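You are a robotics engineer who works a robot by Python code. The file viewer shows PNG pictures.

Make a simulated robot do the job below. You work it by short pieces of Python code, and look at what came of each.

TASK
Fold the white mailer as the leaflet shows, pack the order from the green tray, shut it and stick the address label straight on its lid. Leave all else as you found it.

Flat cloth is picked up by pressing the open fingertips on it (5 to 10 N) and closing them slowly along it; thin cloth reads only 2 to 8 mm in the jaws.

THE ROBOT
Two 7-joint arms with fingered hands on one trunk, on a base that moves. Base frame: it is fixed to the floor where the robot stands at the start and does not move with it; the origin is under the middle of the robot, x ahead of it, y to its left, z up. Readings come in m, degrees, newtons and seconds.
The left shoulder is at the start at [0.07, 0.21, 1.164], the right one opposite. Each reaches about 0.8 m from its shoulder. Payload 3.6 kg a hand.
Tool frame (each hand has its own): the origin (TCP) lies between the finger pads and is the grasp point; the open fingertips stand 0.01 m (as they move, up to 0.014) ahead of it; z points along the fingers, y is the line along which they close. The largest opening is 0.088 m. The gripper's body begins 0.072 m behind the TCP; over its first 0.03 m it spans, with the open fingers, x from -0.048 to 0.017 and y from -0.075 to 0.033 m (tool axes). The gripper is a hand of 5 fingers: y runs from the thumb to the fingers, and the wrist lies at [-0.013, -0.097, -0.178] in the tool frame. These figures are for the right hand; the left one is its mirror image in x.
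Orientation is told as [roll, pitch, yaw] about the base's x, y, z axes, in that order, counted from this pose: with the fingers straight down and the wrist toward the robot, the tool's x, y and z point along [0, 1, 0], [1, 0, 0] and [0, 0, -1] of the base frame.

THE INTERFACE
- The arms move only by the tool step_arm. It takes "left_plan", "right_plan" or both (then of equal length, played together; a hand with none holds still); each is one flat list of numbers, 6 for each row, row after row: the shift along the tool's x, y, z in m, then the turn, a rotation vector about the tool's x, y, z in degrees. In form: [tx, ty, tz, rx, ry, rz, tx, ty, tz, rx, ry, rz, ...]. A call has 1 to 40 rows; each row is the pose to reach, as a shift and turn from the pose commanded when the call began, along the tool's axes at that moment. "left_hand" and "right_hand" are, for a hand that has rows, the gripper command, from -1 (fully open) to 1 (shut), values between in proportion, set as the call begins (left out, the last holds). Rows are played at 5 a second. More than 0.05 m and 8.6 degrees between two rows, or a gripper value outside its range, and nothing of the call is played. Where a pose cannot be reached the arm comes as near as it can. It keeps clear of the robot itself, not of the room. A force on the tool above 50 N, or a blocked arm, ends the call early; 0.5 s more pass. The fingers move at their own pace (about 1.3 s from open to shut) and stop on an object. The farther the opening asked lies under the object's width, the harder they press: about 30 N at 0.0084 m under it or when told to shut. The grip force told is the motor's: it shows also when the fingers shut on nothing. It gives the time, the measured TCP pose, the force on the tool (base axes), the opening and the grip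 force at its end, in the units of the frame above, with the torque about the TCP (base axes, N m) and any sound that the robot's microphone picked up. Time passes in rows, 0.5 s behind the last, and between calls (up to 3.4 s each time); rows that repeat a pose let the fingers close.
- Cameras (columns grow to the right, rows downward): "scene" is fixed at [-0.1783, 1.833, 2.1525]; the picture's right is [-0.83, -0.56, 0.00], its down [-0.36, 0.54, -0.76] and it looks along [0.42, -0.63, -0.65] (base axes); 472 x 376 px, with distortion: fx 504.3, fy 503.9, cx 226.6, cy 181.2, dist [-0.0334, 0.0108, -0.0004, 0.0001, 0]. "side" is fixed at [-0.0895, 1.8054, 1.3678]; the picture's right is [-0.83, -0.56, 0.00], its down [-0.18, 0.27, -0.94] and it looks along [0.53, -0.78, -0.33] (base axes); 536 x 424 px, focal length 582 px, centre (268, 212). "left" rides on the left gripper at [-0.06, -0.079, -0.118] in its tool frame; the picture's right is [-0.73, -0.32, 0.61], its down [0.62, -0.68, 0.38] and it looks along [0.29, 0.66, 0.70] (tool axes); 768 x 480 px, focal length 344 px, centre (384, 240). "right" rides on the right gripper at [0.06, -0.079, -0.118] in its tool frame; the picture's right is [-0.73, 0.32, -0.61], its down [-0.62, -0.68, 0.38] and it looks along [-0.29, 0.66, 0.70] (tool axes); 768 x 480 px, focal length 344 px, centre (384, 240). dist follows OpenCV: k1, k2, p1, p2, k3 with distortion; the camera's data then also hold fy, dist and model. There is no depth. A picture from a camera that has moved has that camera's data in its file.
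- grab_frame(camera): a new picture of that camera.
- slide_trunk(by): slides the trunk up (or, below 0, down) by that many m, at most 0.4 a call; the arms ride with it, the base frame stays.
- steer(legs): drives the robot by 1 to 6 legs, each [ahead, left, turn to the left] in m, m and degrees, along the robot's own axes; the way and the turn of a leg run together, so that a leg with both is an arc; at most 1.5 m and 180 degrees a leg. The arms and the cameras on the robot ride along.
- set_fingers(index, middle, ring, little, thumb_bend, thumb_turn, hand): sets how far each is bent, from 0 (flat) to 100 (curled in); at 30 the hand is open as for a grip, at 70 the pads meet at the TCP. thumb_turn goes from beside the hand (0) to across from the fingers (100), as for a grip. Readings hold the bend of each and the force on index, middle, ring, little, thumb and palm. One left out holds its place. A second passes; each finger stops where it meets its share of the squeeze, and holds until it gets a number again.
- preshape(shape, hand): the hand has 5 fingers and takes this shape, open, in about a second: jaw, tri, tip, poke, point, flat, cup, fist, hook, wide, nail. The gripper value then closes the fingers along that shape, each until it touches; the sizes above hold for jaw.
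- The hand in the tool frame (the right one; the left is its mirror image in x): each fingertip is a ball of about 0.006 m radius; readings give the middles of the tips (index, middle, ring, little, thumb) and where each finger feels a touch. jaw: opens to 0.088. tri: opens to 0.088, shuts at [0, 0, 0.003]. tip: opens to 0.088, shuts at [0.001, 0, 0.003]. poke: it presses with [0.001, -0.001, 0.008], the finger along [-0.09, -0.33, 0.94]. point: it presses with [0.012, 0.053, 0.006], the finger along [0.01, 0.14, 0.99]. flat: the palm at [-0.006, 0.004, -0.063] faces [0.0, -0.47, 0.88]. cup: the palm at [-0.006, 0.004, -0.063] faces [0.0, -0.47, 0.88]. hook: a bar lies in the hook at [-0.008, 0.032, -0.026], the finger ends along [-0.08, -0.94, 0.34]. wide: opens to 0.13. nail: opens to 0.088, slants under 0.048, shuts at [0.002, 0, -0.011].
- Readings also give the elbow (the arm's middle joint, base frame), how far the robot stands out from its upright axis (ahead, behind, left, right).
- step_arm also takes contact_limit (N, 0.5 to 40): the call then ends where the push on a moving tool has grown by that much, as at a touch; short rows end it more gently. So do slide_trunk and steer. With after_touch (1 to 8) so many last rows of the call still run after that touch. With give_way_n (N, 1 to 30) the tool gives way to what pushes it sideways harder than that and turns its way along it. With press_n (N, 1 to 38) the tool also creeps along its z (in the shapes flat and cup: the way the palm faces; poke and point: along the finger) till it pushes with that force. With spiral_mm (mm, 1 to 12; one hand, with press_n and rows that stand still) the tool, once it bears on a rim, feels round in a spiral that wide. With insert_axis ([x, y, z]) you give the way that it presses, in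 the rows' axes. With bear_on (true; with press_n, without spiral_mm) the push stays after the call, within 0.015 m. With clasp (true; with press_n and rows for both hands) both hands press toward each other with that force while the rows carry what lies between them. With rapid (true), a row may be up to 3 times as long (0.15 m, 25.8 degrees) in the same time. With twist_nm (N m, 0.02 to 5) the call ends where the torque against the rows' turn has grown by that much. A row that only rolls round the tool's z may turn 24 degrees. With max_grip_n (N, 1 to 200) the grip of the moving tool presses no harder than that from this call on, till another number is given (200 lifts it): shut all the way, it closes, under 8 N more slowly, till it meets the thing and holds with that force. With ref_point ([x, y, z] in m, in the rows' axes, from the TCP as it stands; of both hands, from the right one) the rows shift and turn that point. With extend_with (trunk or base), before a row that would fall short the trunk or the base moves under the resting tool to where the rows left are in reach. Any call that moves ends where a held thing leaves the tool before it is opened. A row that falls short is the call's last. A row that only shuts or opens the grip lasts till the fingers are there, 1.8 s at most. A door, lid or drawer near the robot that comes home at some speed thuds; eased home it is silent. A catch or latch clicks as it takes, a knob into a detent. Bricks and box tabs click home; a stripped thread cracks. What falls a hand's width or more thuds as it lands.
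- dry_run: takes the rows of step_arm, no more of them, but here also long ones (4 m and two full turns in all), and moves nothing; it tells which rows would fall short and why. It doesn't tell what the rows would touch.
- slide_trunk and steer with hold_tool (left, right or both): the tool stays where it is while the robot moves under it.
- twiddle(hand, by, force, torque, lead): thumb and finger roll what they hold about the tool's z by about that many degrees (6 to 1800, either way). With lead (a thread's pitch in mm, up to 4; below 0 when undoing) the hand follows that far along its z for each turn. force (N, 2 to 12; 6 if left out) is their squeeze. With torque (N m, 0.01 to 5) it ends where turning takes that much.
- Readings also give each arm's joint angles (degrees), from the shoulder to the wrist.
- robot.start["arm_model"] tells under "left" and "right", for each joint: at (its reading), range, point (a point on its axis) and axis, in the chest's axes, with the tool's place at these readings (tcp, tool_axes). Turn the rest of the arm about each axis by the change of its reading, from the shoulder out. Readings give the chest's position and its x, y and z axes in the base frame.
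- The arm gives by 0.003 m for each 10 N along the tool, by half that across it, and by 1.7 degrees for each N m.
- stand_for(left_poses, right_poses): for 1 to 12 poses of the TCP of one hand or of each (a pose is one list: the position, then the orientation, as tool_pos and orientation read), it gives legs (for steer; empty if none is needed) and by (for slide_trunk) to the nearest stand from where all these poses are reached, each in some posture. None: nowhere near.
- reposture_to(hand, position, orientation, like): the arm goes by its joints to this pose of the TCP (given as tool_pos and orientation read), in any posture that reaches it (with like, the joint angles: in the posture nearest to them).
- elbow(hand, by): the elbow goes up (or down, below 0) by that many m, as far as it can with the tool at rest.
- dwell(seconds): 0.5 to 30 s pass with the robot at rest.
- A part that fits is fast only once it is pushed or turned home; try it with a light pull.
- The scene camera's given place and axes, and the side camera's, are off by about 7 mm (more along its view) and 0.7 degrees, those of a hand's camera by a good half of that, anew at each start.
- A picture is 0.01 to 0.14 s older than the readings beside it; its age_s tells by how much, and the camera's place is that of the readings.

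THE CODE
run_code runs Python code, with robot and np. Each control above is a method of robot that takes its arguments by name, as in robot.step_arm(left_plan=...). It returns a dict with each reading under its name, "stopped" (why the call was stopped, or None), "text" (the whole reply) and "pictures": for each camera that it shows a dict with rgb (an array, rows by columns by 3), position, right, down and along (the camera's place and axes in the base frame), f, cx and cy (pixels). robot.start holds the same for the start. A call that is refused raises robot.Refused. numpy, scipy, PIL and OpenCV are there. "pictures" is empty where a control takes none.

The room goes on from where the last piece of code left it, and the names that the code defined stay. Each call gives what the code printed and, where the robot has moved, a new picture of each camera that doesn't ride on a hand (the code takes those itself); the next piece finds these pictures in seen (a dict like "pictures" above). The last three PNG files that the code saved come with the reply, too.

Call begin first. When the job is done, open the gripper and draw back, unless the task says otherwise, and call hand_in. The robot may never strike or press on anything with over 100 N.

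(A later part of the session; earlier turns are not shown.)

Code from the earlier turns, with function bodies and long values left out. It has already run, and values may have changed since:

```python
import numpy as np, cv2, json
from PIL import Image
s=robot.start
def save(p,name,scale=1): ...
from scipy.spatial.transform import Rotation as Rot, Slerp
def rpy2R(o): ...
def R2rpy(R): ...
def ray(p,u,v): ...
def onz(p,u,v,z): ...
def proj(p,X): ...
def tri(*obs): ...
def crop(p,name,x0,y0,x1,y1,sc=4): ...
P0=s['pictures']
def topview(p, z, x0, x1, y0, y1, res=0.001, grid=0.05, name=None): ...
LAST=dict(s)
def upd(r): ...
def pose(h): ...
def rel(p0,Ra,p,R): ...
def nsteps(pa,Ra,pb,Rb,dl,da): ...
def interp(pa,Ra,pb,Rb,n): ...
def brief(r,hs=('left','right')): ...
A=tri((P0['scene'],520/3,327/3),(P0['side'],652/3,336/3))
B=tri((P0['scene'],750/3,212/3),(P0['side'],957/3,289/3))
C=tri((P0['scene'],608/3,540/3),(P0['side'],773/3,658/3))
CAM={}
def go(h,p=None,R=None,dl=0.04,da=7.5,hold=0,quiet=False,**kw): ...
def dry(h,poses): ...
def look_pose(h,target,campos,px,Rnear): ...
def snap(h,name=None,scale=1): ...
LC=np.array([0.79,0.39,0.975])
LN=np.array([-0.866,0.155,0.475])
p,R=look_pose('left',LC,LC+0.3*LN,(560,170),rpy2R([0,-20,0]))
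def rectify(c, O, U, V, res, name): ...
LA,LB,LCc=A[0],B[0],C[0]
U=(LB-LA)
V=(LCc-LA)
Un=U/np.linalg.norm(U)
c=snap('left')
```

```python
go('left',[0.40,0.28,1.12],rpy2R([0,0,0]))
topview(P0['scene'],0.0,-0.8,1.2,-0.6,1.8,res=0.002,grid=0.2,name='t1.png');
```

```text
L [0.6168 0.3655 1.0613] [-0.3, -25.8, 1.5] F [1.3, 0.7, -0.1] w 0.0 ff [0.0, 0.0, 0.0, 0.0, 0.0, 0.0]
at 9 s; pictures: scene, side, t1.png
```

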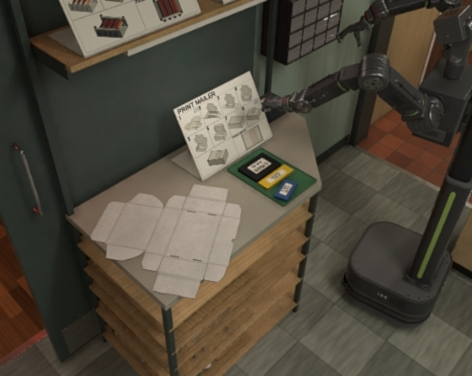

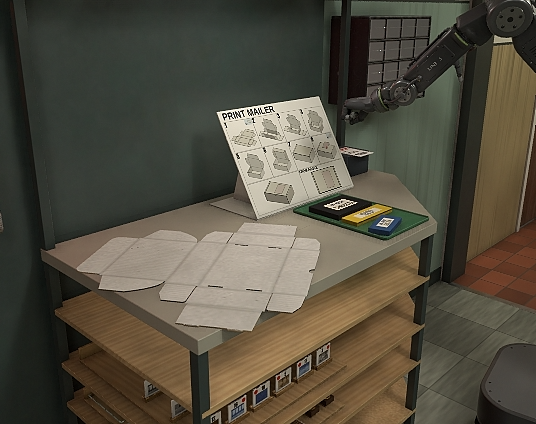

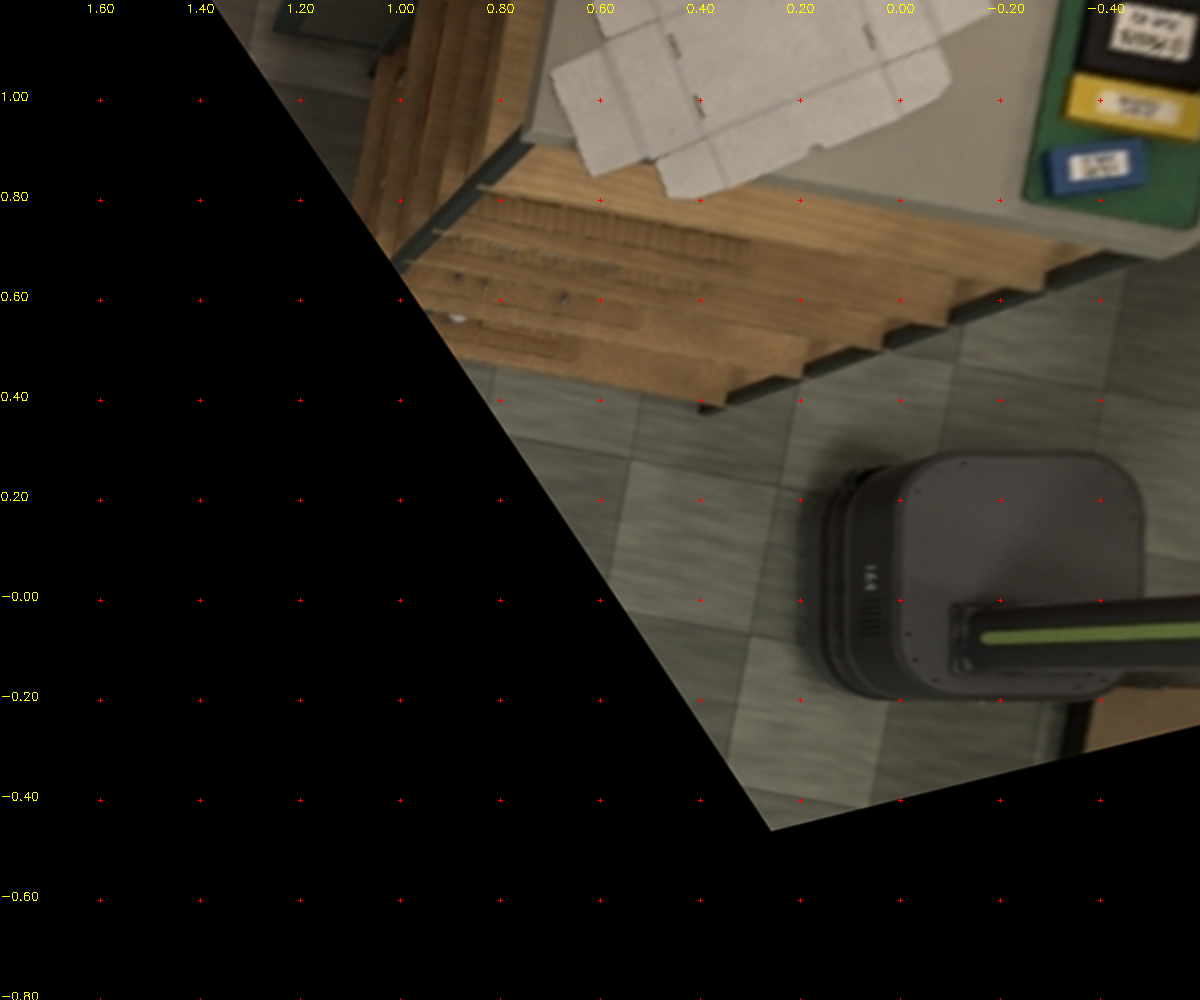

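```python
print(LAST['text']); print(dry('left',[([0.40,0.28,1.12],rpy2R([0,0,0]))])['text'])
```

```text
t: 8.9
left_tool_pos: [0.6168, 0.3655, 1.0613]
left_orientation: [-0.3, -25.8, 1.5]
left_ft_force: [1.3, 0.7, -0.1]
left_ft_torque: [-0.01, -0.02, 0.0]
left_gripper_width: 0.0
left_grasp_force: 0.0
left_shape: fist
left_bend: [100.0, 100.0, 100.0, 100.0, 86.0, 85.0]
left_finger forces: [0.0, 0.0, 0.0, 0.0, 0.0, 0.0]
left_fingertips: [[-0.0058, -0.0046, -0.0486], [0.0081, -0.006, -0.0492], [0.0211, -0.0078, -0.0528], [0.0305, -0.0084, -0.057], [-0.0168, 0.0144, -0.0167]]
left_joint angles: [-30.7, 146.8, -4.5, 104.3, 162.6, 18.8, -15.4]
left_elbow: [0.2224, 0.3788, 1.3699]
left hand out of reach, approached as far as the arm can: row 1 (row 1: joint 2, 5 at its end (1 is at the shoulder); short by 0.021 m and 2.0 degrees)
right_tool_pos: [0.5266, -0.1935, 1.1495]
right_orientation: [-0.1, 0.2, -0.2]
right_ft_force: [0.3, 0.2, 0.2]
right_ft_torque: [-0.01, 0.03, -0.01]
right_gripper_width: 0.0875
right_grasp_force: 0.1
right_shape: jaw
right_bend: [30.0, 30.0, 30.0, 30.0, 30.0, 97.0]
right_finger forces: [0.0, 0.1, 0.1, 0.0, 0.1, 0.0]
right_fingertips: [[0.0056, 0.0489, 0.0024], [-0.0092, 0.0497, 0.0032], [-0.0227, 0.0501, 0.0002], [-0.0355, 0.0481, -0.0163], [0.0001, -0.051, 0.0006]]
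right_joint angles: [-28.5, 139.5, 41.1, 109.6, 98.8, -54.3, 58.3]
right_elbow: [0.2062, -0.3946, 1.3724]
left joints allow a turn about the tool's z of: [110.0, 0.0]
trunk travel left (down, up): [-0.7, 0.24]
robot x, y, heading: [-0.0005, 0.0002, -0.1]
stands out: [0.632, 0.267, 0.447, 0.472]
chest position: [0.0031, -0.0002, 1.1646]
chest axes: [[1.0, 0.0, -0.0027], [0.0, 1.0, -0.0003], [0.0027, 0.0003, 1.0]]
left hand would fall short: row 1 (row 1: joint 2, 5 at its end (1 is at the shoulder); short by 0.23 m and 25.0 degrees; another posture of the arm reaches the last pose; with extend_with the robot looks for a place from which the rows are in reach)
left fingertips at the last pose, as now bent (base frame): [[0.392, 0.275, 1.17], [0.391, 0.288, 1.171], [0.389, 0.301, 1.175], [0.389, 0.311, 1.178], [0.412, 0.263, 1.138]]
at 9 s; pictures: scene, side
```

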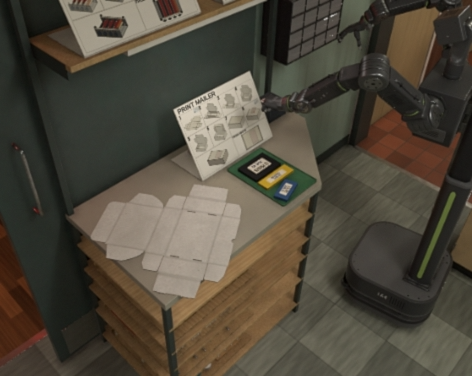

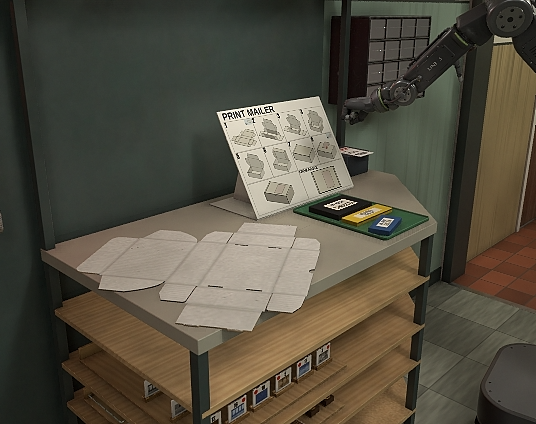

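```python
STD=('t:','left_','right_','trunk travel','robot x','stands out','chest ')
def extra(r):
    return [l for l in r['text'].split('\n') if not l.startswith(STD) and 'joints allow' not in l]
def brief(r,hs=('left','right')):
    for h in hs:
        print(h[0].upper(),np.round(r[h+'_tool_pos'],4),r[h+'_orientation'],'F',r[h+'_ft_force'],'w',r[h+'_gripper_width'],'ff',r[h+'_finger forces'],'q',np.round(r[h+'_joint angles']).astype(int).tolist())
    for l in extra(r): print('  >>',l)
AM=s['arm_model']
def rodr(a,t):
    K=np.array([[0,-a[2],a[1]],[a[2],0,-a[0]],[-a[1],a[0],0]]); return np.eye(3)+np.sin(t)*K+(1-np.cos(t))*K@K
KM={h:dict(at=np.array(AM[h]['at']),rg=np.array(AM[h]['range']),pt=np.array(AM[h]['point']),ax=np.array([np.array(a)/np.linalg.norm(a) for a in AM[h]['axis']]),tcp=np.array(AM[h]['tcp']),T=np.array(AM[h]['tool_axes']).T) for h in AM}
def fk(h,q,chest=None):
    m=KM[h]; R=np.eye(3); t=np.zeros(3); pts=[];axs=[]
    for i in range(7):
        pts.append(R@m['pt'][i]+t); axs.append(R@m['ax'][i])
        Ri=rodr(m['ax'][i],np.radians(q[i]-m['at'][i])); ti=m['pt'][i]-Ri@m['pt'][i]
        t=R@ti+t; R=R@Ri
    p=R@m['tcp']+t; Rt=R@m['T']
    cp,cR=chest if chest is not None else chestpose()
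    return cR@p+cp, cR@Rt, np.array(pts)@cR.T+cp, np.array(axs)@cR.T
def chestpose(): return np.array(LAST['chest position']),np.array(LAST['chest axes']).T
print(fk('left',LAST['left_joint angles'])[0],R2rpy(fk('left',LAST['left_joint angles'])[1]))
r=upd(robot.reposture_to(hand='left',position=[0.44,0.30,1.12],orientation=[0,0,0],like=[-12.3,116.8,22.5,120.3,90.8,-55.9,46.4])); brief(r)
```

```text
[0.6142 0.3655 1.0626] [ -0.3154 -25.9267   1.5627]
L [0.4392 0.2988 1.1201] [-0.1, 0.0, -0.1] F [0.2, 0.2, 0.3] w 0.0 ff [0.0, 0.0, 0.0, 0.0, 0.0, 0.0] q [-4, 114, 20, 127, 91, -61, 49]
R [ 0.5265 -0.1933  1.1497] [-0.1, 0.1, -0.2] F [0.7, 0.1, -0.2] w 0.0875 ff [0.0, 0.1, 0.2, 0.1, 0.1, 0.2] q [-29, 140, 41, 110, 99, -54, 58]
at 11 s; pictures: scene, side
```

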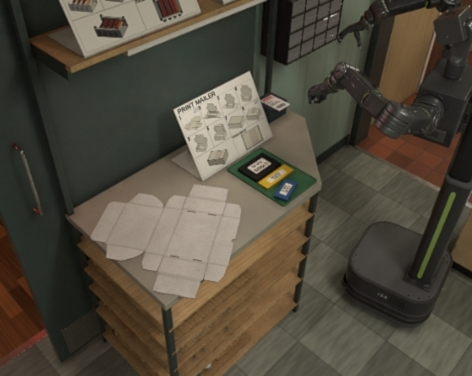

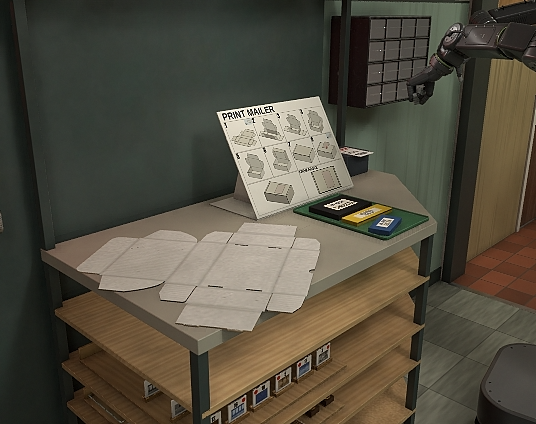

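```python
print(dry('left',[([0.25,0.55,1.15],rpy2R([0,0,60])),([0.1,0.6,1.15],rpy2R([0,0,100]))])['text'])
go('left',[0.25,0.55,1.15],rpy2R([0,0,60]))
go('left',[0.05,0.6,1.15],rpy2R([0,0,110]))
c=snap('left','l.png')
topview(c,0.0,-0.8,1.2,-0.2,2.2,res=0.003,grid=0.2,name='t1.png');
```

```text
left hand would fall short: row 2 (row 2: joint 2, 6 at its end (1 is at the shoulder); short by 0.072 m and 18.0 degrees; another posture of the arm reaches the last pose; with extend_with the robot looks for a place from which the rows are in reach)
left fingertips at the last pose, as now bent (base frame): [[0.106, 0.596, 1.198], [0.093, 0.593, 1.199], [0.081, 0.589, 1.203], [0.071, 0.587, 1.206], [0.114, 0.618, 1.166]]
L [0.2504 0.5517 1.1493] [0.1, -0.1, 60.1] F [-0.6, 0.8, -0.5] w 0.0 ff [0.0, 0.2, 0.1, 0.1, 0.0, 0.1] q [54, 141, -45, 124, 92, -70, 60]
L [0.1724 0.5698 1.1518] [-0.3, 0.0, 79.5] F [0.1, -1.2, 0.8] w 0.0 ff [0.0, 0.0, 0.0, 0.0, 0.1, 0.0] q [63, 147, -50, 127, 88, -80, 70]
  >> left hand out of reach, approached as far as the arm can: row 3 (row 3: joint 2, 6 at its end (1 is at the shoulder); short by 0.008 m and 2.0 degrees)
at 15 s; pictures: scene, side, l.png, t1.png
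```

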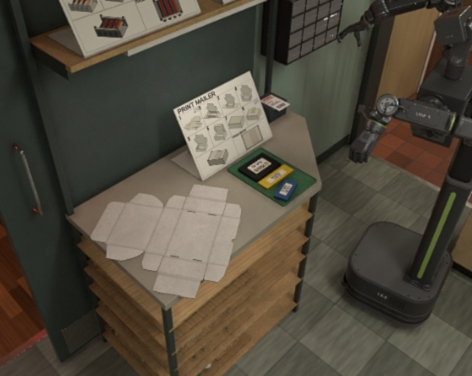

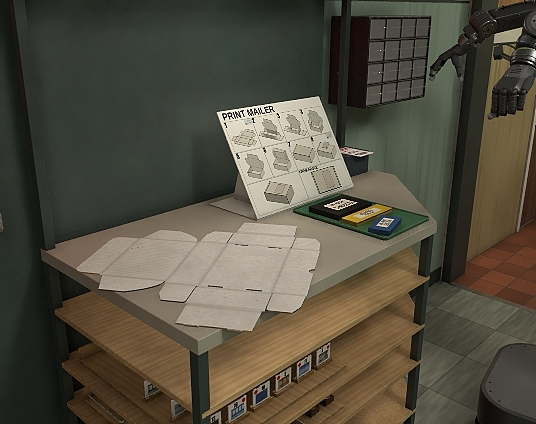

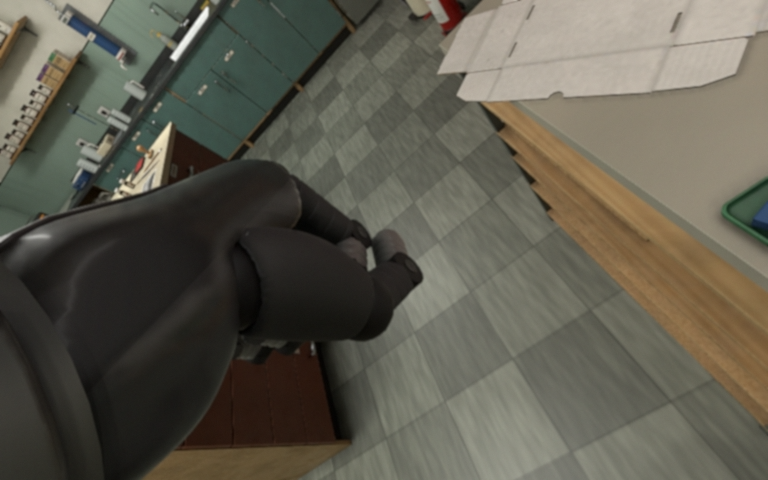

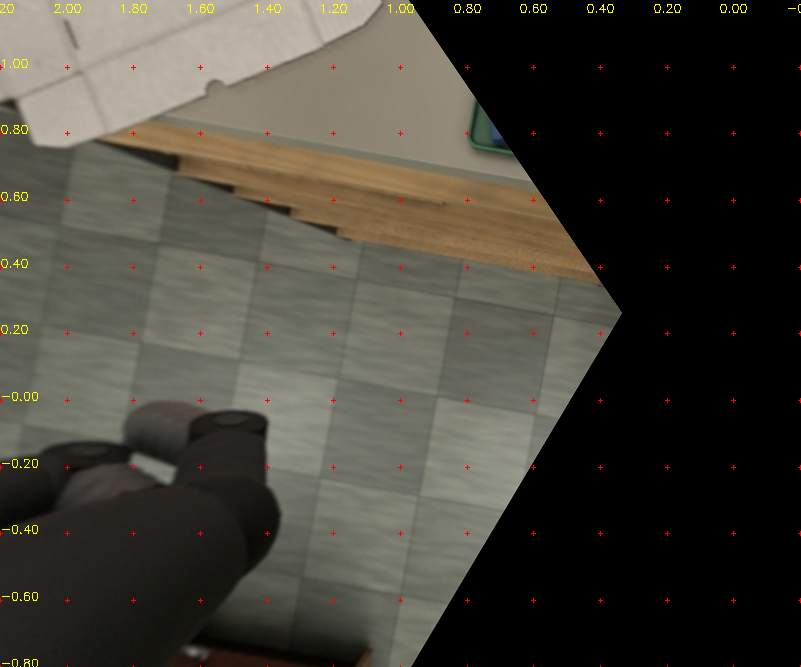

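```python
go('left',[0.44,0.30,1.12],rpy2R([0,0,0]))
r=upd(robot.steer(legs=[[0.0,0.9,0],[0,0,-10]])); brief(r); print(r['robot x, y, heading'])
cL=snap('left','l.png'); cR=snap('right','r.png')
```

```text
L [0.4401 0.302  1.1148] [0.1, 0.5, 0.4] F [0.6, -0.6, -0.7] w 0.0 ff [0.0, 0.0, 0.0, 0.1, 0.0, 0.0] q [-1, 118, 15, 127, 93, -57, 49]
L [0.4814 1.1374 1.1153] [0.0, 0.4, -9.6] F [0.8, 0.2, 0.1] w 0.0 ff [0.1, 0.1, 0.0, 0.0, 0.0, 0.0] q [-1, 118, 15, 127, 93, -57, 49]
R [0.4833 0.6336 1.1485] [-0.1, -0.1, -9.8] F [1.4, 0.3, -0.5] w 0.0875 ff [0.0, 0.0, 0.0, 0.0, 0.0, 0.0] q [-28, 140, 41, 109, 99, -54, 58]
[-0.0058, 0.9134, -9.8]
at 23 s; pictures: scene, side, l.png, r.png
```

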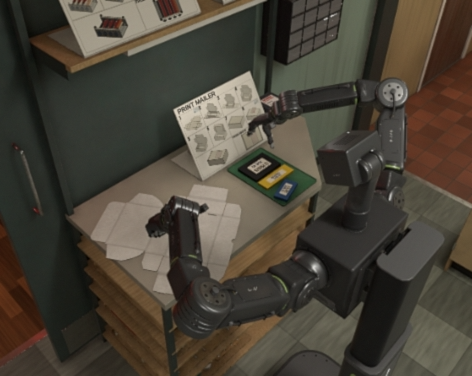

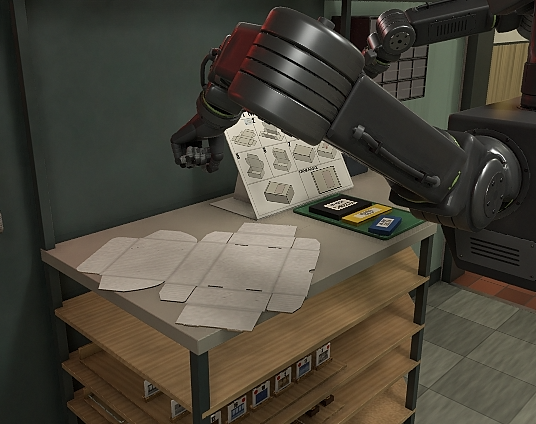

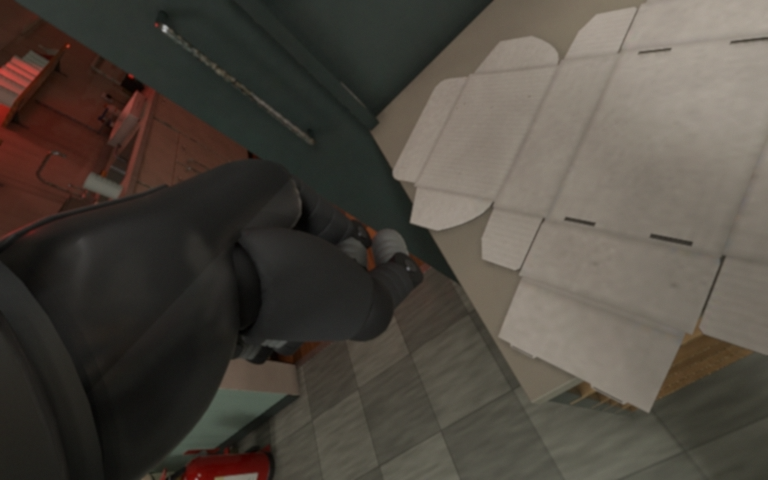

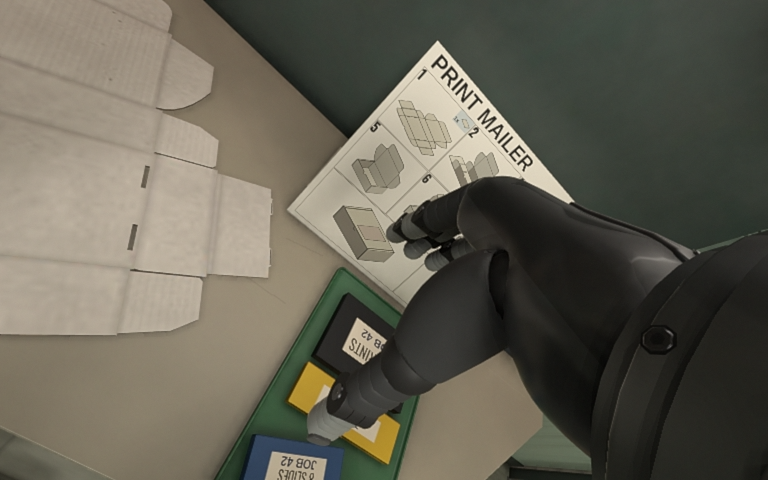

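```python
TH=np.radians(-10.0)
RW=Rot.from_euler('z',TH).as_matrix()
OW=np.array([0.4943,1.1601,0.84])   # front-left table corner; W: u into table, v left, w up
def w2b(x): return np.array(x,float)@RW.T+OW
def b2w(x): return (np.array(x,float)-OW)@RW
def camW(c):
    d=dict(c); d['position']=b2w(c['position'])
    for k in('right','down','along'): d[k]=RW.T@c[k]
    return d
def tv(c,name,z=0.0,u=(-0.15,0.62),v=(-0.85,0.15),res=0.001,grid=0.05):
    return topview(camW(c),z,u[0],u[1],v[0],v[1],res=res,grid=grid,name=name)
tv(cL,'t1.png',res=0.0008);tv(cR,'t2.png',res=0.0008);
```

```text
at 23 s; pictures: t1.png, t2.png
```

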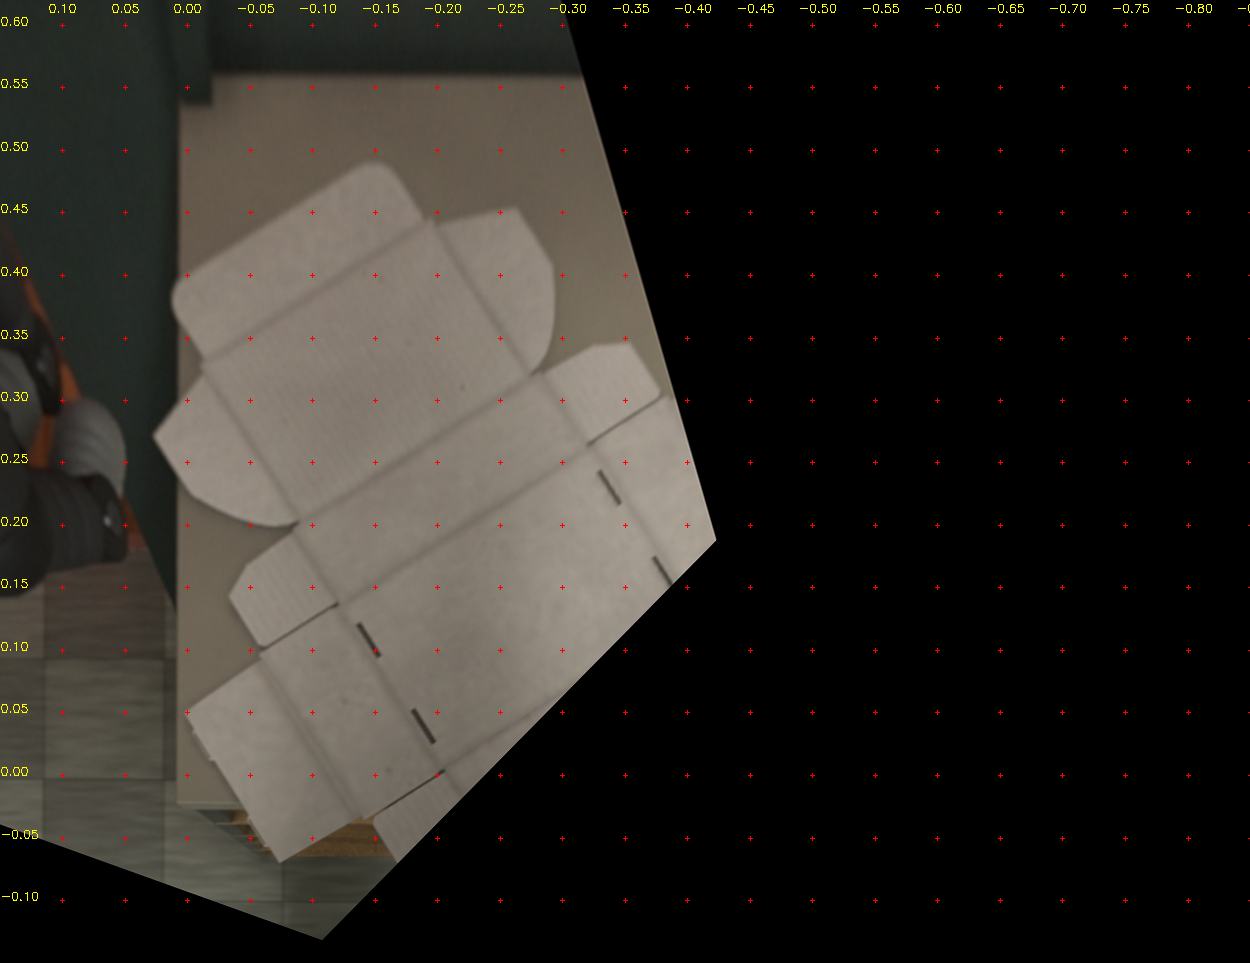

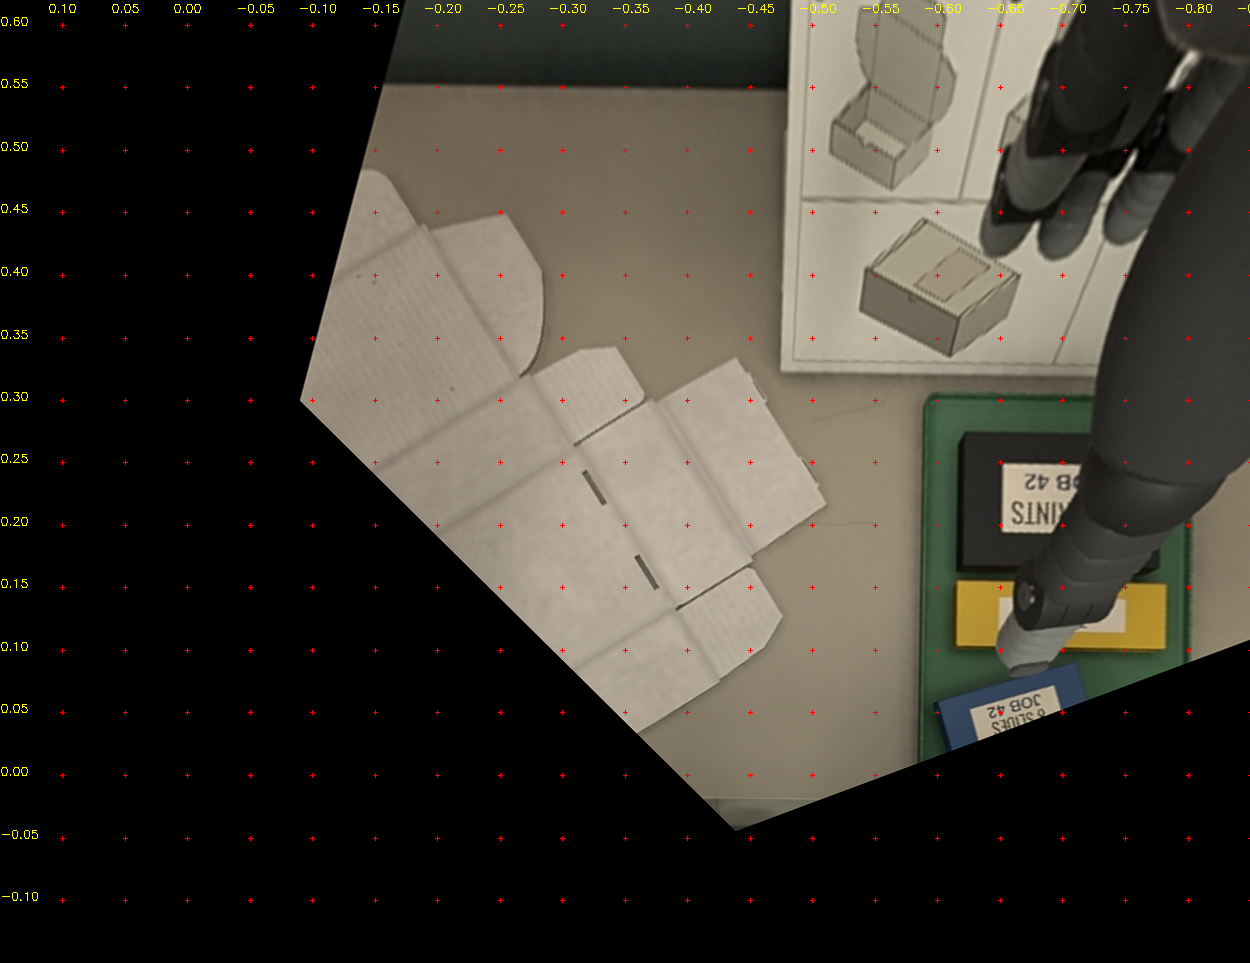

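```python
def RWr(o): return RW@rpy2R(o)     # orientation given in table frame
def poseW(h):
    p,R=pose(h); return b2w(p),RW.T@R
def tipsW(h):
    p,R=poseW(h); return np.array(LAST[h+'_fingertips'])@R.T+p
def goW(h,p=None,o=None,**kw):
    R=None if o is None else (RW@o if np.shape(o)==(3,3) else RWr(o))
    return go(h,None if p is None else w2b(p),R,**kw)
def brief(r,hs=('left','right')):
    for h in hs:
        p,R=poseW(h)
        print(h[0].upper(),np.round(p,4),np.round(R2rpy(R),1),'F',np.round(RW.T@np.array(r[h+'_ft_force']),1),'w',r[h+'_gripper_width'],'ff',r[h+'_finger forces'],'q',np.round(r[h+'_joint angles']).astype(int).tolist())
    for l in extra(r): print('  >>',l)
def shape(h,sh):
    r=upd(robot.preshape(shape=sh,hand=h)); print(h,sh,r[h+'_bend'],r[h+'_fingertips']); return r
shape('right','poke')
goW('right',[0.07,-0.52,0.05],[0,0,0])
goW('right',[0.07,-0.52,-0.01],[0,0,0],dl=0.003,contact_limit=3)
print(tipsW('right'))
```

```text
right poke [70.0, 91.0, 93.0, 91.0, 100.0, 94.0] [[0.0026, 0.0043, 0.0036], [-0.0074, -0.003, -0.0375], [-0.0205, -0.0051, -0.0429], [-0.033, -0.007, -0.0458], [0.0087, -0.0001, -0.034]]
R [ 0.0682 -0.5223  0.0515] [ 0.  -0.1  0.2] F [0.5 0.6 0.1] w 0.0002 ff [0.0, 0.1, 0.1, 0.1, 0.0, 0.0] q [-63, 138, 37, 118, 44, -46, 99]
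R [ 0.069  -0.5194  0.0195] [ 0.   0.  -0.2] F [ 1.2 -0.2  0.6] w 0.0002 ff [0.2, 0.0, 0.1, 0.0, 0.0, 0.1] q [-67, 142, 34, 115, 37, -44, 108]
  >> stopped in row 14 (right hand): the force on the tool changed by as much as was asked; the commanded pose now lies on the row's line, as far along as the tool got
[[ 0.0686 -0.5173  0.0166]
 [ 0.0659 -0.5279  0.0591]
 [ 0.0639 -0.5399  0.0653]
 [ 0.062  -0.5504  0.0714]
 [ 0.0657 -0.5143  0.0539]]
at 31 s; pictures: scene, side
```

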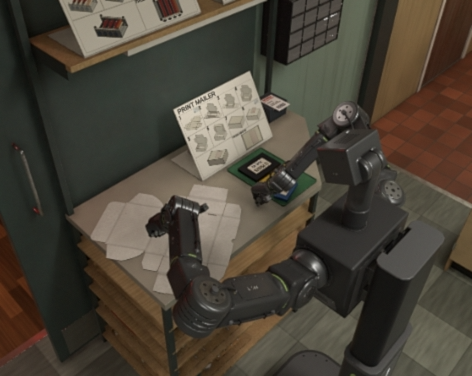

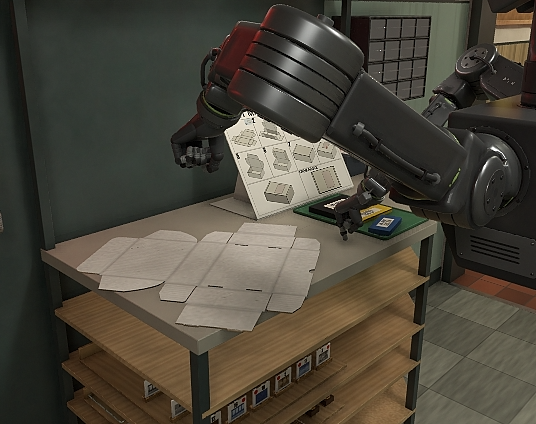

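```python
import time
r=goW('right',[0.069,-0.52,0.0185],hold=3,press_n=3); print(tipsW('right')[0])
goW('right',[0.07,-0.50,0.14],[0,0,0])
OW[2]=0.85
r=upd(robot.slide_trunk(by=0.1)); brief(r)
r=upd(robot.elbow(hand='right',by=-0.12)); brief(r)
r=upd(robot.elbow(hand='left',by=-0.08)); brief(r)
print(r['left_elbow'],r['right_elbow'])
```

```text
R [ 0.0685 -0.5195  0.0194] [ 0.   0.  -0.2] F [1.  0.9 4.1] w 0.0002 ff [4.0, 0.0, 0.0, 0.0, 0.0, 0.1] q [-67, 142, 34, 115, 37, -44, 108]
[ 0.0682 -0.5174  0.0165]
R [ 0.0695 -0.4998  0.1381] [-0.2  0.   0.2] F [0.3 0.2 0. ] w 0.0002 ff [0.1, 0.1, 0.1, 0.0, 0.0, 0.0] q [-50, 140, 39, 121, 61, -48, 91]
L [-0.0091 -0.0259  0.3639] [-0.   0.4  0.4] F [-0.1  0.1  1.4] w 0.0 ff [0.0, 0.0, 0.0, 0.0, 0.1, 0.0] q [-1, 118, 15, 127, 93, -57, 49]
R [ 0.0704 -0.4996  0.2268] [-0.2  0.   0.2] F [-0.2 -1.2 -0.5] w 0.0002 ff [0.0, 0.0, 0.0, 0.0, 0.0, 0.1] q [-50, 140, 39, 121, 62, -48, 90]
L [-0.0082 -0.0251  0.3663] [-0.   0.4  0.4] F [-0.5  0.8 -0.1] w 0.0 ff [0.0, 0.0, 0.0, 0.1, 0.0, 0.1] q [-1, 118, 15, 127, 93, -57, 49]
R [ 0.0701 -0.4995  0.227 ] [-0.2  0.   0.2] F [-0.5 -0.2 -0.2] w 0.0002 ff [0.0, 0.0, 0.1, 0.0, 0.0, 0.1] q [-65, 131, 59, 121, 59, -61, 82]
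  >> right hand out of reach, approached as far as the arm can: row 1
L [-0.0079 -0.0251  0.3659] [0.  0.4 0.5] F [-0.5  0.  -0.1] w 0.0 ff [0.0, 0.0, 0.1, 0.0, 0.0, 0.0] q [-27, 103, 49, 127, 85, -74, 49]
R [ 0.0704 -0.4993  0.2272] [-0.2  0.   0.2] F [-0.3 -0.2 -0.7] w 0.0002 ff [0.0, 0.0, 0.1, 0.0, 0.0, 0.0] q [-65, 131, 59, 121, 59, -61, 82]
[0.2043, 1.3889, 1.337] [0.1972, 0.4483, 1.3436]
at 38 s; pictures: scene, side
```

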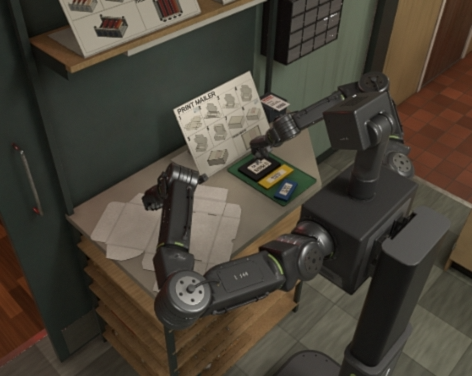

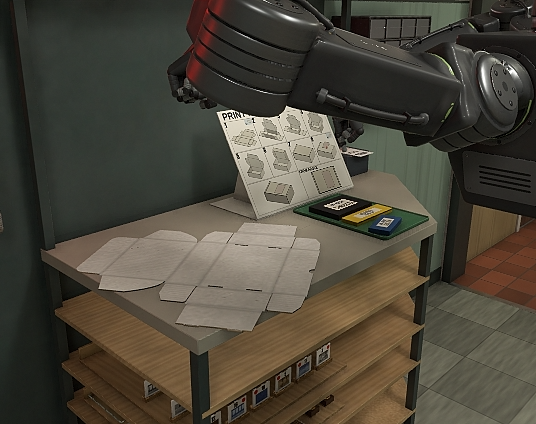

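```python
from scipy.optimize import least_squares
def ik1(h,p,R,q0,chest=None,it=60,center=0.15):
    rg=KM[h]['rg']; q=np.array(q0,float); mid=rg.mean(1); half=(rg[:,1]-rg[:,0])/2
    for k in range(it):
        pp,RR,pts,axs=fk(h,q,chest)
        e=np.r_[p-pp,0.3*Rot.from_matrix(R@RR.T).as_rotvec()]
        J=np.r_[np.cross(axs,pp-pts).T,0.3*axs.T]
        Ji=J.T@np.linalg.inv(J@J.T+1e-4*np.eye(6))
        m=np.minimum(q-rg[:,0],rg[:,1]-q)
        g=-np.sign(q-mid)*np.exp(-m/15)
        dq=Ji@e+(center if k<it-6 else 0)*(np.eye(7)-Ji@J)@g
        dq*=min(1,0.3/np.abs(dq).max())
        q=np.clip(q+np.degrees(dq),rg[:,0],rg[:,1])
    pp,RR,pts,axs=fk(h,q,chest)
    err=np.linalg.norm(np.r_[p-pp,0.3*Rot.from_matrix(R@RR.T).as_rotvec()])
    return q,err,np.minimum(q-rg[:,0],rg[:,1]-q).min(),pts
rng=np.random.default_rng(0)
SEEDS=[[0,100,20,110,90,-55,50],[30,40,0,90,0,0,0],[20,60,20,90,60,-30,30],[40,30,-20,90,-60,30,-60],[0,80,40,90,-90,50,-130],[20,40,20,80,100,40,-100],[20,40,20,80,-100,-40,100]]
def ik(h,pW,RWm,chest=None,seeds=None,allsol=False):
    p=w2b(pW); R=RW@RWm; out=[]
    for q0 in (seeds or SEEDS):
        q,err,m,pts=ik1(h,p,R,q0,chest)
        if err<0.002: out.append((round(m,1),np.round(q).astype(int).tolist(),np.round(b2w(pts[3]),2)))
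    out.sort(key=lambda x:-x[0])
    return out if allsol else (out[0] if out else None)
def chestW(u,v,zb,yaw=0):
    p=w2b([u,v,0]); p[2]=zb
    return p,RW@Rot.from_euler('z',yaw,degrees=True).as_matrix()
print(b2w(chestpose()[0]))
t=time.time()
for zb in (1.16,1.28,1.40):
  for o in ([0,0,0],[0,0,45],[0,0,90],[0,-45,0],[0,-45,45],[0,-45,90],[0,30,0]):
    print(zb,o,ik('right',[0.08,-0.36,0.02],rpy2R(o),chestW(-0.42,-0.26,zb),seeds=SEEDS[:4]))
print(time.time()-t)
```

```text
[-0.4444 -0.3279  0.4167]
1.16 [0, 0, 0] (np.float64(15.1), [94, 36, -117, 116, -138, 66, -82], array([-0.09, -0.63,  0.32]))
1.16 [0, 0, 45] (np.float64(25.9), [61, 47, -74, 110, 58, -55, 19], array([-0.15, -0.68,  0.2 ]))
1.16 [0, 0, 90] (np.float64(30.4), [81, 42, -98, 91, 113, -51, -53], array([-0.11, -0.66,  0.27]))
1.16 [0, -45, 0] (np.float64(23.5), [-9, 5, -23, 121, -41, -37, 39], array([-0.37, -0.48,  0.  ]))
1.16 [0, -45, 45] (np.float64(32.4), [20, 52, -48, 112, 28, -3, 20], array([-0.26, -0.7 ,  0.12]))
1.16 [0, -45, 90] (np.float64(24.1), [68, 46, -100, 75, 0, 57, 62], array([-0.14, -0.67,  0.22]))
1.16 [0, 30, 0] (np.float64(19.2), [99, 28, -119, 92, -89, 62, -116], array([-0.07, -0.59,  0.34]))
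1.28 [0, 0, 0] (np.float64(8.4), [71, 34, -111, 102, -156, 62, -84], array([-0.1 , -0.62,  0.33]))
1.28 [0, 0, 45] (np.float64(32.2), [38, 39, -63, 97, 47, -49, 6], array([-0.18, -0.64,  0.24]))
1.28 [0, 0, 90] (np.float64(35.5), [65, 36, -94, 78, 109, -46, -65], array([-0.11, -0.63,  0.32]))
1.28 [0, -45, 0] (np.float64(6.6), [-15, -16, -3, 98, -31, -1, 14], array([-0.4 , -0.38,  0.14]))
1.28 [0, -45, 45] (np.float64(54.9), [17, 42, -54, 89, 17, 14, 23], array([-0.26, -0.66,  0.2 ]))
1.28 [0, -45, 90] (np.float64(10.9), [52, 30, -91, 45, -6, 70, 53], array([-0.13, -0.6 ,  0.26]))
1.28 [0, 30, 0] (np.float64(22.0), [78, 25, -111, 80, -104, 59, -118], array([-0.07, -0.58,  0.36]))
1.4 [0, 0, 0] (np.float64(28.5), [9, 7, -28, 80, -9, -52, 34], array([-0.28, -0.49,  0.25]))
1.4 [0, 0, 45] (np.float64(46.4), [30, 28, -60, 73, 48, -35, -10], array([-0.2 , -0.59,  0.31]))
1.4 [0, 0, 90] (np.float64(35.4), [50, 23, -87, 49, 114, -46, -87], array([-0.12, -0.56,  0.36]))
1.4 [0, -45, 0] (np.float64(17.9), [-4, -5, -12, 64, 30, 25, -32], array([-0.35, -0.44,  0.24]))
1.4 [0, -45, 45] (np.float64(44.4), [17, 24, -51, 52, -1, 37, 29], array([-0.25, -0.57,  0.28]))
1.4 [0, -45, 90] None
1.4 [0, 30, 0] (np.float64(27.8), [58, 17, -100, 56, -114, 53, -129], array([-0.1 , -0.53,  0.39]))
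6.3267433643341064
at 38 s; pictures: none, as the robot has not moved
```

```python
o,d=ray(camW(P0['scene']),213/3,203/3); print('shelf corner if v=0',o+d*(0-o[1])/d[1])
o,d=ray(camW(P0['scene']),92/3,120/3); print('shelf back if v=0',o+d*(0-o[1])/d[1])
r=upd(robot.slide_trunk(by=0.09)); print(r['chest position'])
def repose(h,pW,o,like=None):
    R=o if np.shape(o)==(3,3) else rpy2R(o)
    if like is None:
        sol=ik(h,pW,R); print('ik',sol); like=sol[1]
    r=upd(robot.reposture_to(hand=h,position=[float(x) for x in w2b(pW)],orientation=[float(x) for x in R2rpy(RW@R)],like=[float(x) for x in like])); brief(r,(h,)); return r
print(ik('right',[0.08,-0.45,0.2],rpy2R([0,0,45]),allsol=True))
print(ik('left',[0.05,-0.12,0.2],rpy2R([0,0,-45]),allsol=True))
```

```text
shelf corner if v=0 [0.2883 0.     0.7019]
shelf back if v=0 [0.4809 0.     0.7139]
[-0.0013, 0.9141, 1.3562]
[(np.float64(28.1), [58, 47, -71, 103, 62, -53, 10], array([-0.18, -0.74,  0.39])), (np.float64(27.7), [57, 47, -70, 103, 62, -53, 10], array([-0.18, -0.74,  0.39])), (np.float64(26.8), [56, 46, -68, 103, 61, -54, 9], array([-0.18, -0.74,  0.38])), (np.float64(26.4), [55, 46, -67, 103, 61, -55, 9], array([-0.18, -0.74,  0.38])), (np.float64(13.2), [84, 47, -106, 103, -112, 36, -159], array([-0.15, -0.74,  0.47]))]
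[(np.float64(30.1), [48, 60, -61, 108, 70, -51, -3], array([-0.24,  0.14,  0.4 ])), (np.float64(30.0), [48, 60, -61, 108, 70, -51, -3], array([-0.24,  0.14,  0.4 ])), (np.float64(28.7), [45, 59, -58, 108, 70, -52, -3], array([-0.24,  0.13,  0.39])), (np.float64(6.2), [-60, 141, 19, 108, 40, -1, 65], array([-0.16,  0.07,  0.6 ])), (np.float64(5.0), [-59, 142, 18, 108, 127, 1, -21], array([-0.15,  0.06,  0.61])), (np.float64(3.9), [-62, 136, 24, 108, 80, -5, 22], array([-0.16,  0.09,  0.59]))]
at 39 s; pictures: scene, side
```

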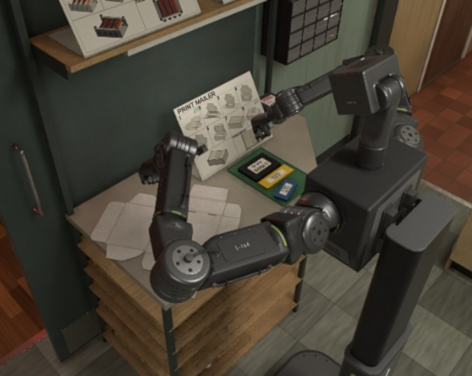

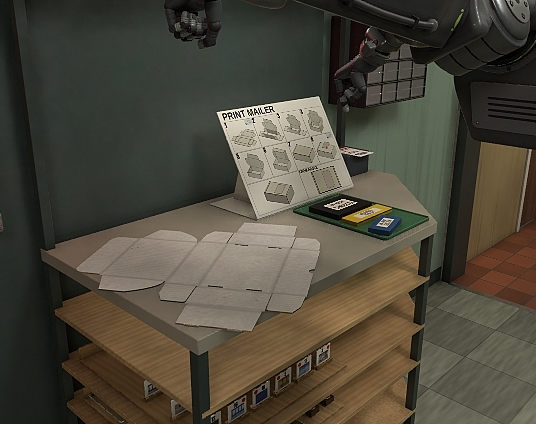

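```python
repose('right',[0.05,-0.50,0.25],[0,0,30],like=[45,45,-60,105,50,-50,15])
repose('left',[0.05,-0.08,0.25],[0,0,-30],like=[45,50,-58,108,60,-50,5])
cL=snap('left','l.png'); cR=snap('right','r.png')
```

```text
R [ 0.0502 -0.5     0.2498] [ 0.   0.2 30.1] F [ 0.2 -0.1 -0.2] w 0.0002 ff [0.0, 0.1, 0.1, 0.0, 0.0, 0.0] q [54, 58, -62, 118, 56, -63, 29]
L [ 0.0488 -0.0783  0.2506] [ -0.2  -0.2 -30. ] F [ 0.   0.5 -1.4] w 0.0 ff [0.1, 0.0, 0.0, 0.0, 0.0, 0.0] q [43, 66, -48, 115, 65, -59, 14]
at 46 s; pictures: scene, side, l.png, r.png
```

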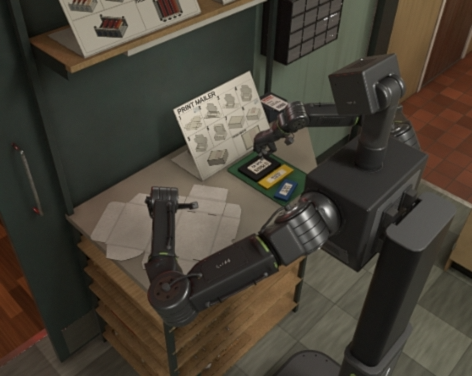

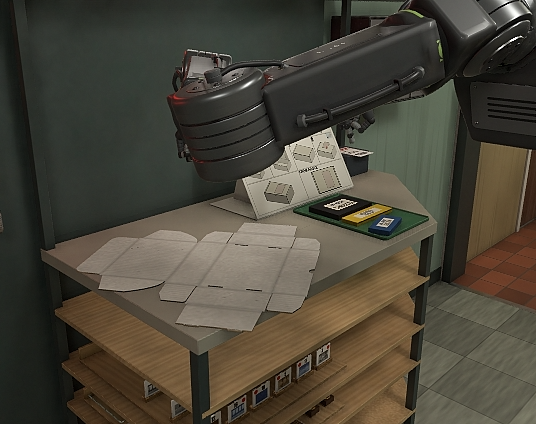

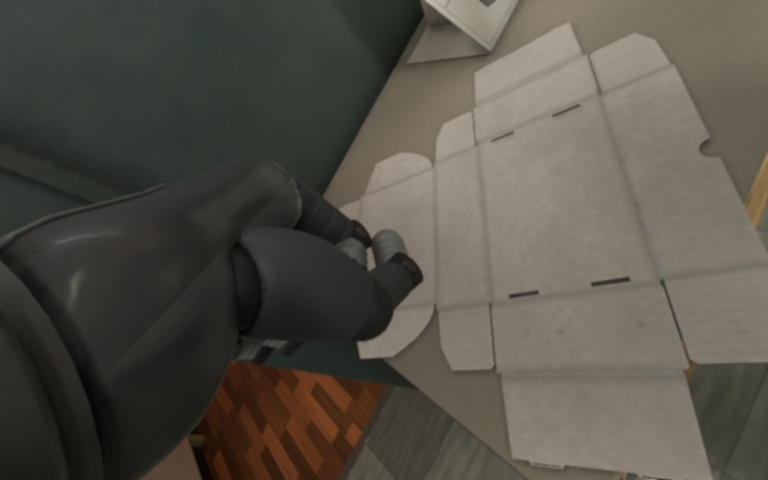

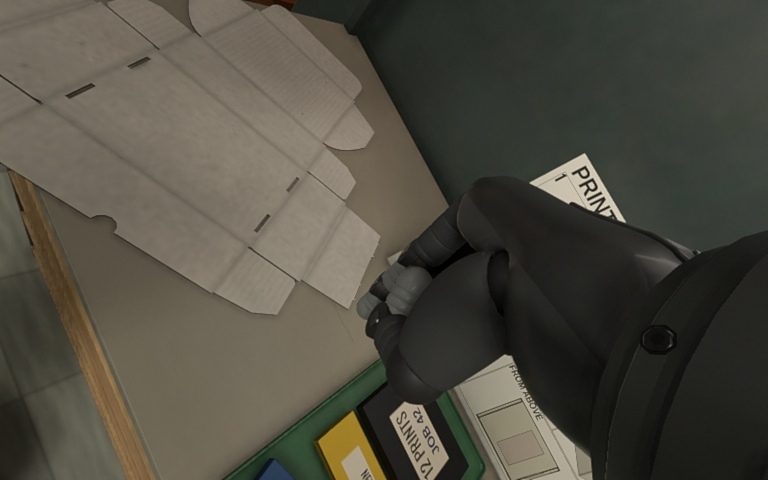

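```python
def snapx(h):
    c=snap(h); c['tool']=pose(h); c['hand']=h; return c
CAL=[]
for pW,o in [([0.05,-0.50,0.25],[0,0,30]),([0.05,-0.45,0.15],[0,0,30]),([0.08,-0.42,0.18],[0,0,5]),([0.0,-0.40,0.16],[0,-15,20]),([0.12,-0.45,0.2],[0,0,55]),([0.10,-0.38,0.22],[0,15,40])]:
    goW('right',pW,o,hold=2); CAL.append(snapx('right'))
goW('right',[0.05,-0.52,0.25],[0,0,30])
for pW,o in [([0.05,-0.08,0.25],[0,0,-30]),([0.08,-0.10,0.15],[0,0,-30]),([0.10,-0.12,0.2],[0,0,-5]),([0.02,-0.12,0.16],[0,-15,-20]),([0.15,-0.1,0.2],[0,0,-55]),([0.12,-0.18,0.22],[0,15,-40])]:
    goW('left',pW,o,hold=2); CAL.append(snapx('left'))
ims=[tv(c,None,z=0.002,u=(-0.02,0.3),v=(-0.42,-0.1),res=0.001,grid=0.05)[:320,:320] for c in CAL]
Image.fromarray(np.vstack([np.hstack(ims[i:i+4]) for i in (0,4,8)])).save('t1.png')
```

```text
R [ 0.0492 -0.5003  0.2492] [-0.2 -0.3 30.1] F [-0.2  0.1  0.4] w 0.0002 ff [0.0, 0.1, 0.0, 0.0, 0.0, 0.0] q [54, 58, -61, 119, 55, -63, 29]
R [ 0.0501 -0.4477  0.1479] [ 0.3  0.  29.7] F [-0.  -0.4 -0.2] w 0.0002 ff [0.0, 0.1, 0.0, 0.1, 0.0, 0.1] q [44, 46, -67, 110, 38, -57, 34]
R [ 0.0817 -0.4199  0.1832] [-0.2 -0.1  4.8] F [ 0.3  0.6 -0.6] w 0.0002 ff [0.1, 0.1, 0.1, 0.0, 0.0, 0.0] q [49, 35, -66, 108, 26, -78, 60]
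R [-0.0032 -0.4018  0.1597] [ -0.2 -14.9  20.4] F [ 0.5 -0.8  0.5] w 0.0002 ff [0.0, 0.1, 0.1, 0.0, 0.1, 0.0] q [35, 45, -72, 126, 1, -63, 64]
R [ 0.1221 -0.4526  0.2003] [ 0.1 -0.4 54.7] F [ 0.4 -0.9  0.3] w 0.0002 ff [0.0, 0.0, 0.0, 0.1, 0.1, 0.0] q [68, 43, -81, 89, 82, -46, -12]
R [ 0.1005 -0.3791  0.2189] [-0.1 15.4 40.2] F [-0.1 -0.2 -0.8] w 0.0002 ff [0.0, 0.0, 0.0, 0.0, 0.1, 0.0] q [77, 28, -87, 88, 70, -66, 22]
R [ 0.0477 -0.5195  0.2487] [ 0.3 -0.1 30.2] F [0.4 0.2 0.5] w 0.0002 ff [0.1, 0.0, 0.1, 0.0, 0.1, 0.0] q [71, 64, -83, 119, 59, -52, 32]
L [ 0.0502 -0.08    0.2503] [ -0.2  -0.2 -30. ] F [-0.6 -0.6 -0.3] w 0.0 ff [0.0, 0.0, 0.1, 0.0, 0.0, 0.1] q [43, 66, -48, 115, 65, -59, 14]
L [ 0.0805 -0.0968  0.1486] [  0.4   0.3 -30. ] F [-0.1  0.1  0.4] w 0.0 ff [0.0, 0.0, 0.1, 0.0, 0.1, 0.0] q [38, 54, -53, 101, 55, -50, 10]
L [ 0.098  -0.1227  0.2015] [-0.3 -0.1 -5. ] F [-0.   0.2  0.7] w 0.0 ff [0.0, 0.1, 0.0, 0.0, 0.1, 0.0] q [40, 47, -49, 108, 35, -71, 44]
L [ 0.0215 -0.1168  0.1565] [  0.2 -14.9 -20. ] F [-0.1 -0.  -0.6] w 0.0 ff [0.0, 0.0, 0.0, 0.0, 0.0, 0.1] q [19, 63, -49, 122, 16, -41, 50]
L [ 0.1514 -0.1018  0.2023] [  0.1   0.1 -55.3] F [-0.4 -0.7 -0.8] w 0.0 ff [0.0, 0.0, 0.0, 0.1, 0.0, 0.0] q [60, 46, -63, 76, 90, -57, -37]
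L [ 0.1221 -0.1805  0.2197] [ -0.1  14.9 -39.8] F [ 0.7 -1.   0.3] w 0.0 ff [0.0, 0.1, 0.0, 0.0, 0.0, 0.0] q [68, 38, -73, 86, 71, -70, 6]
at 64 s; pictures: scene, side, t1.png
```

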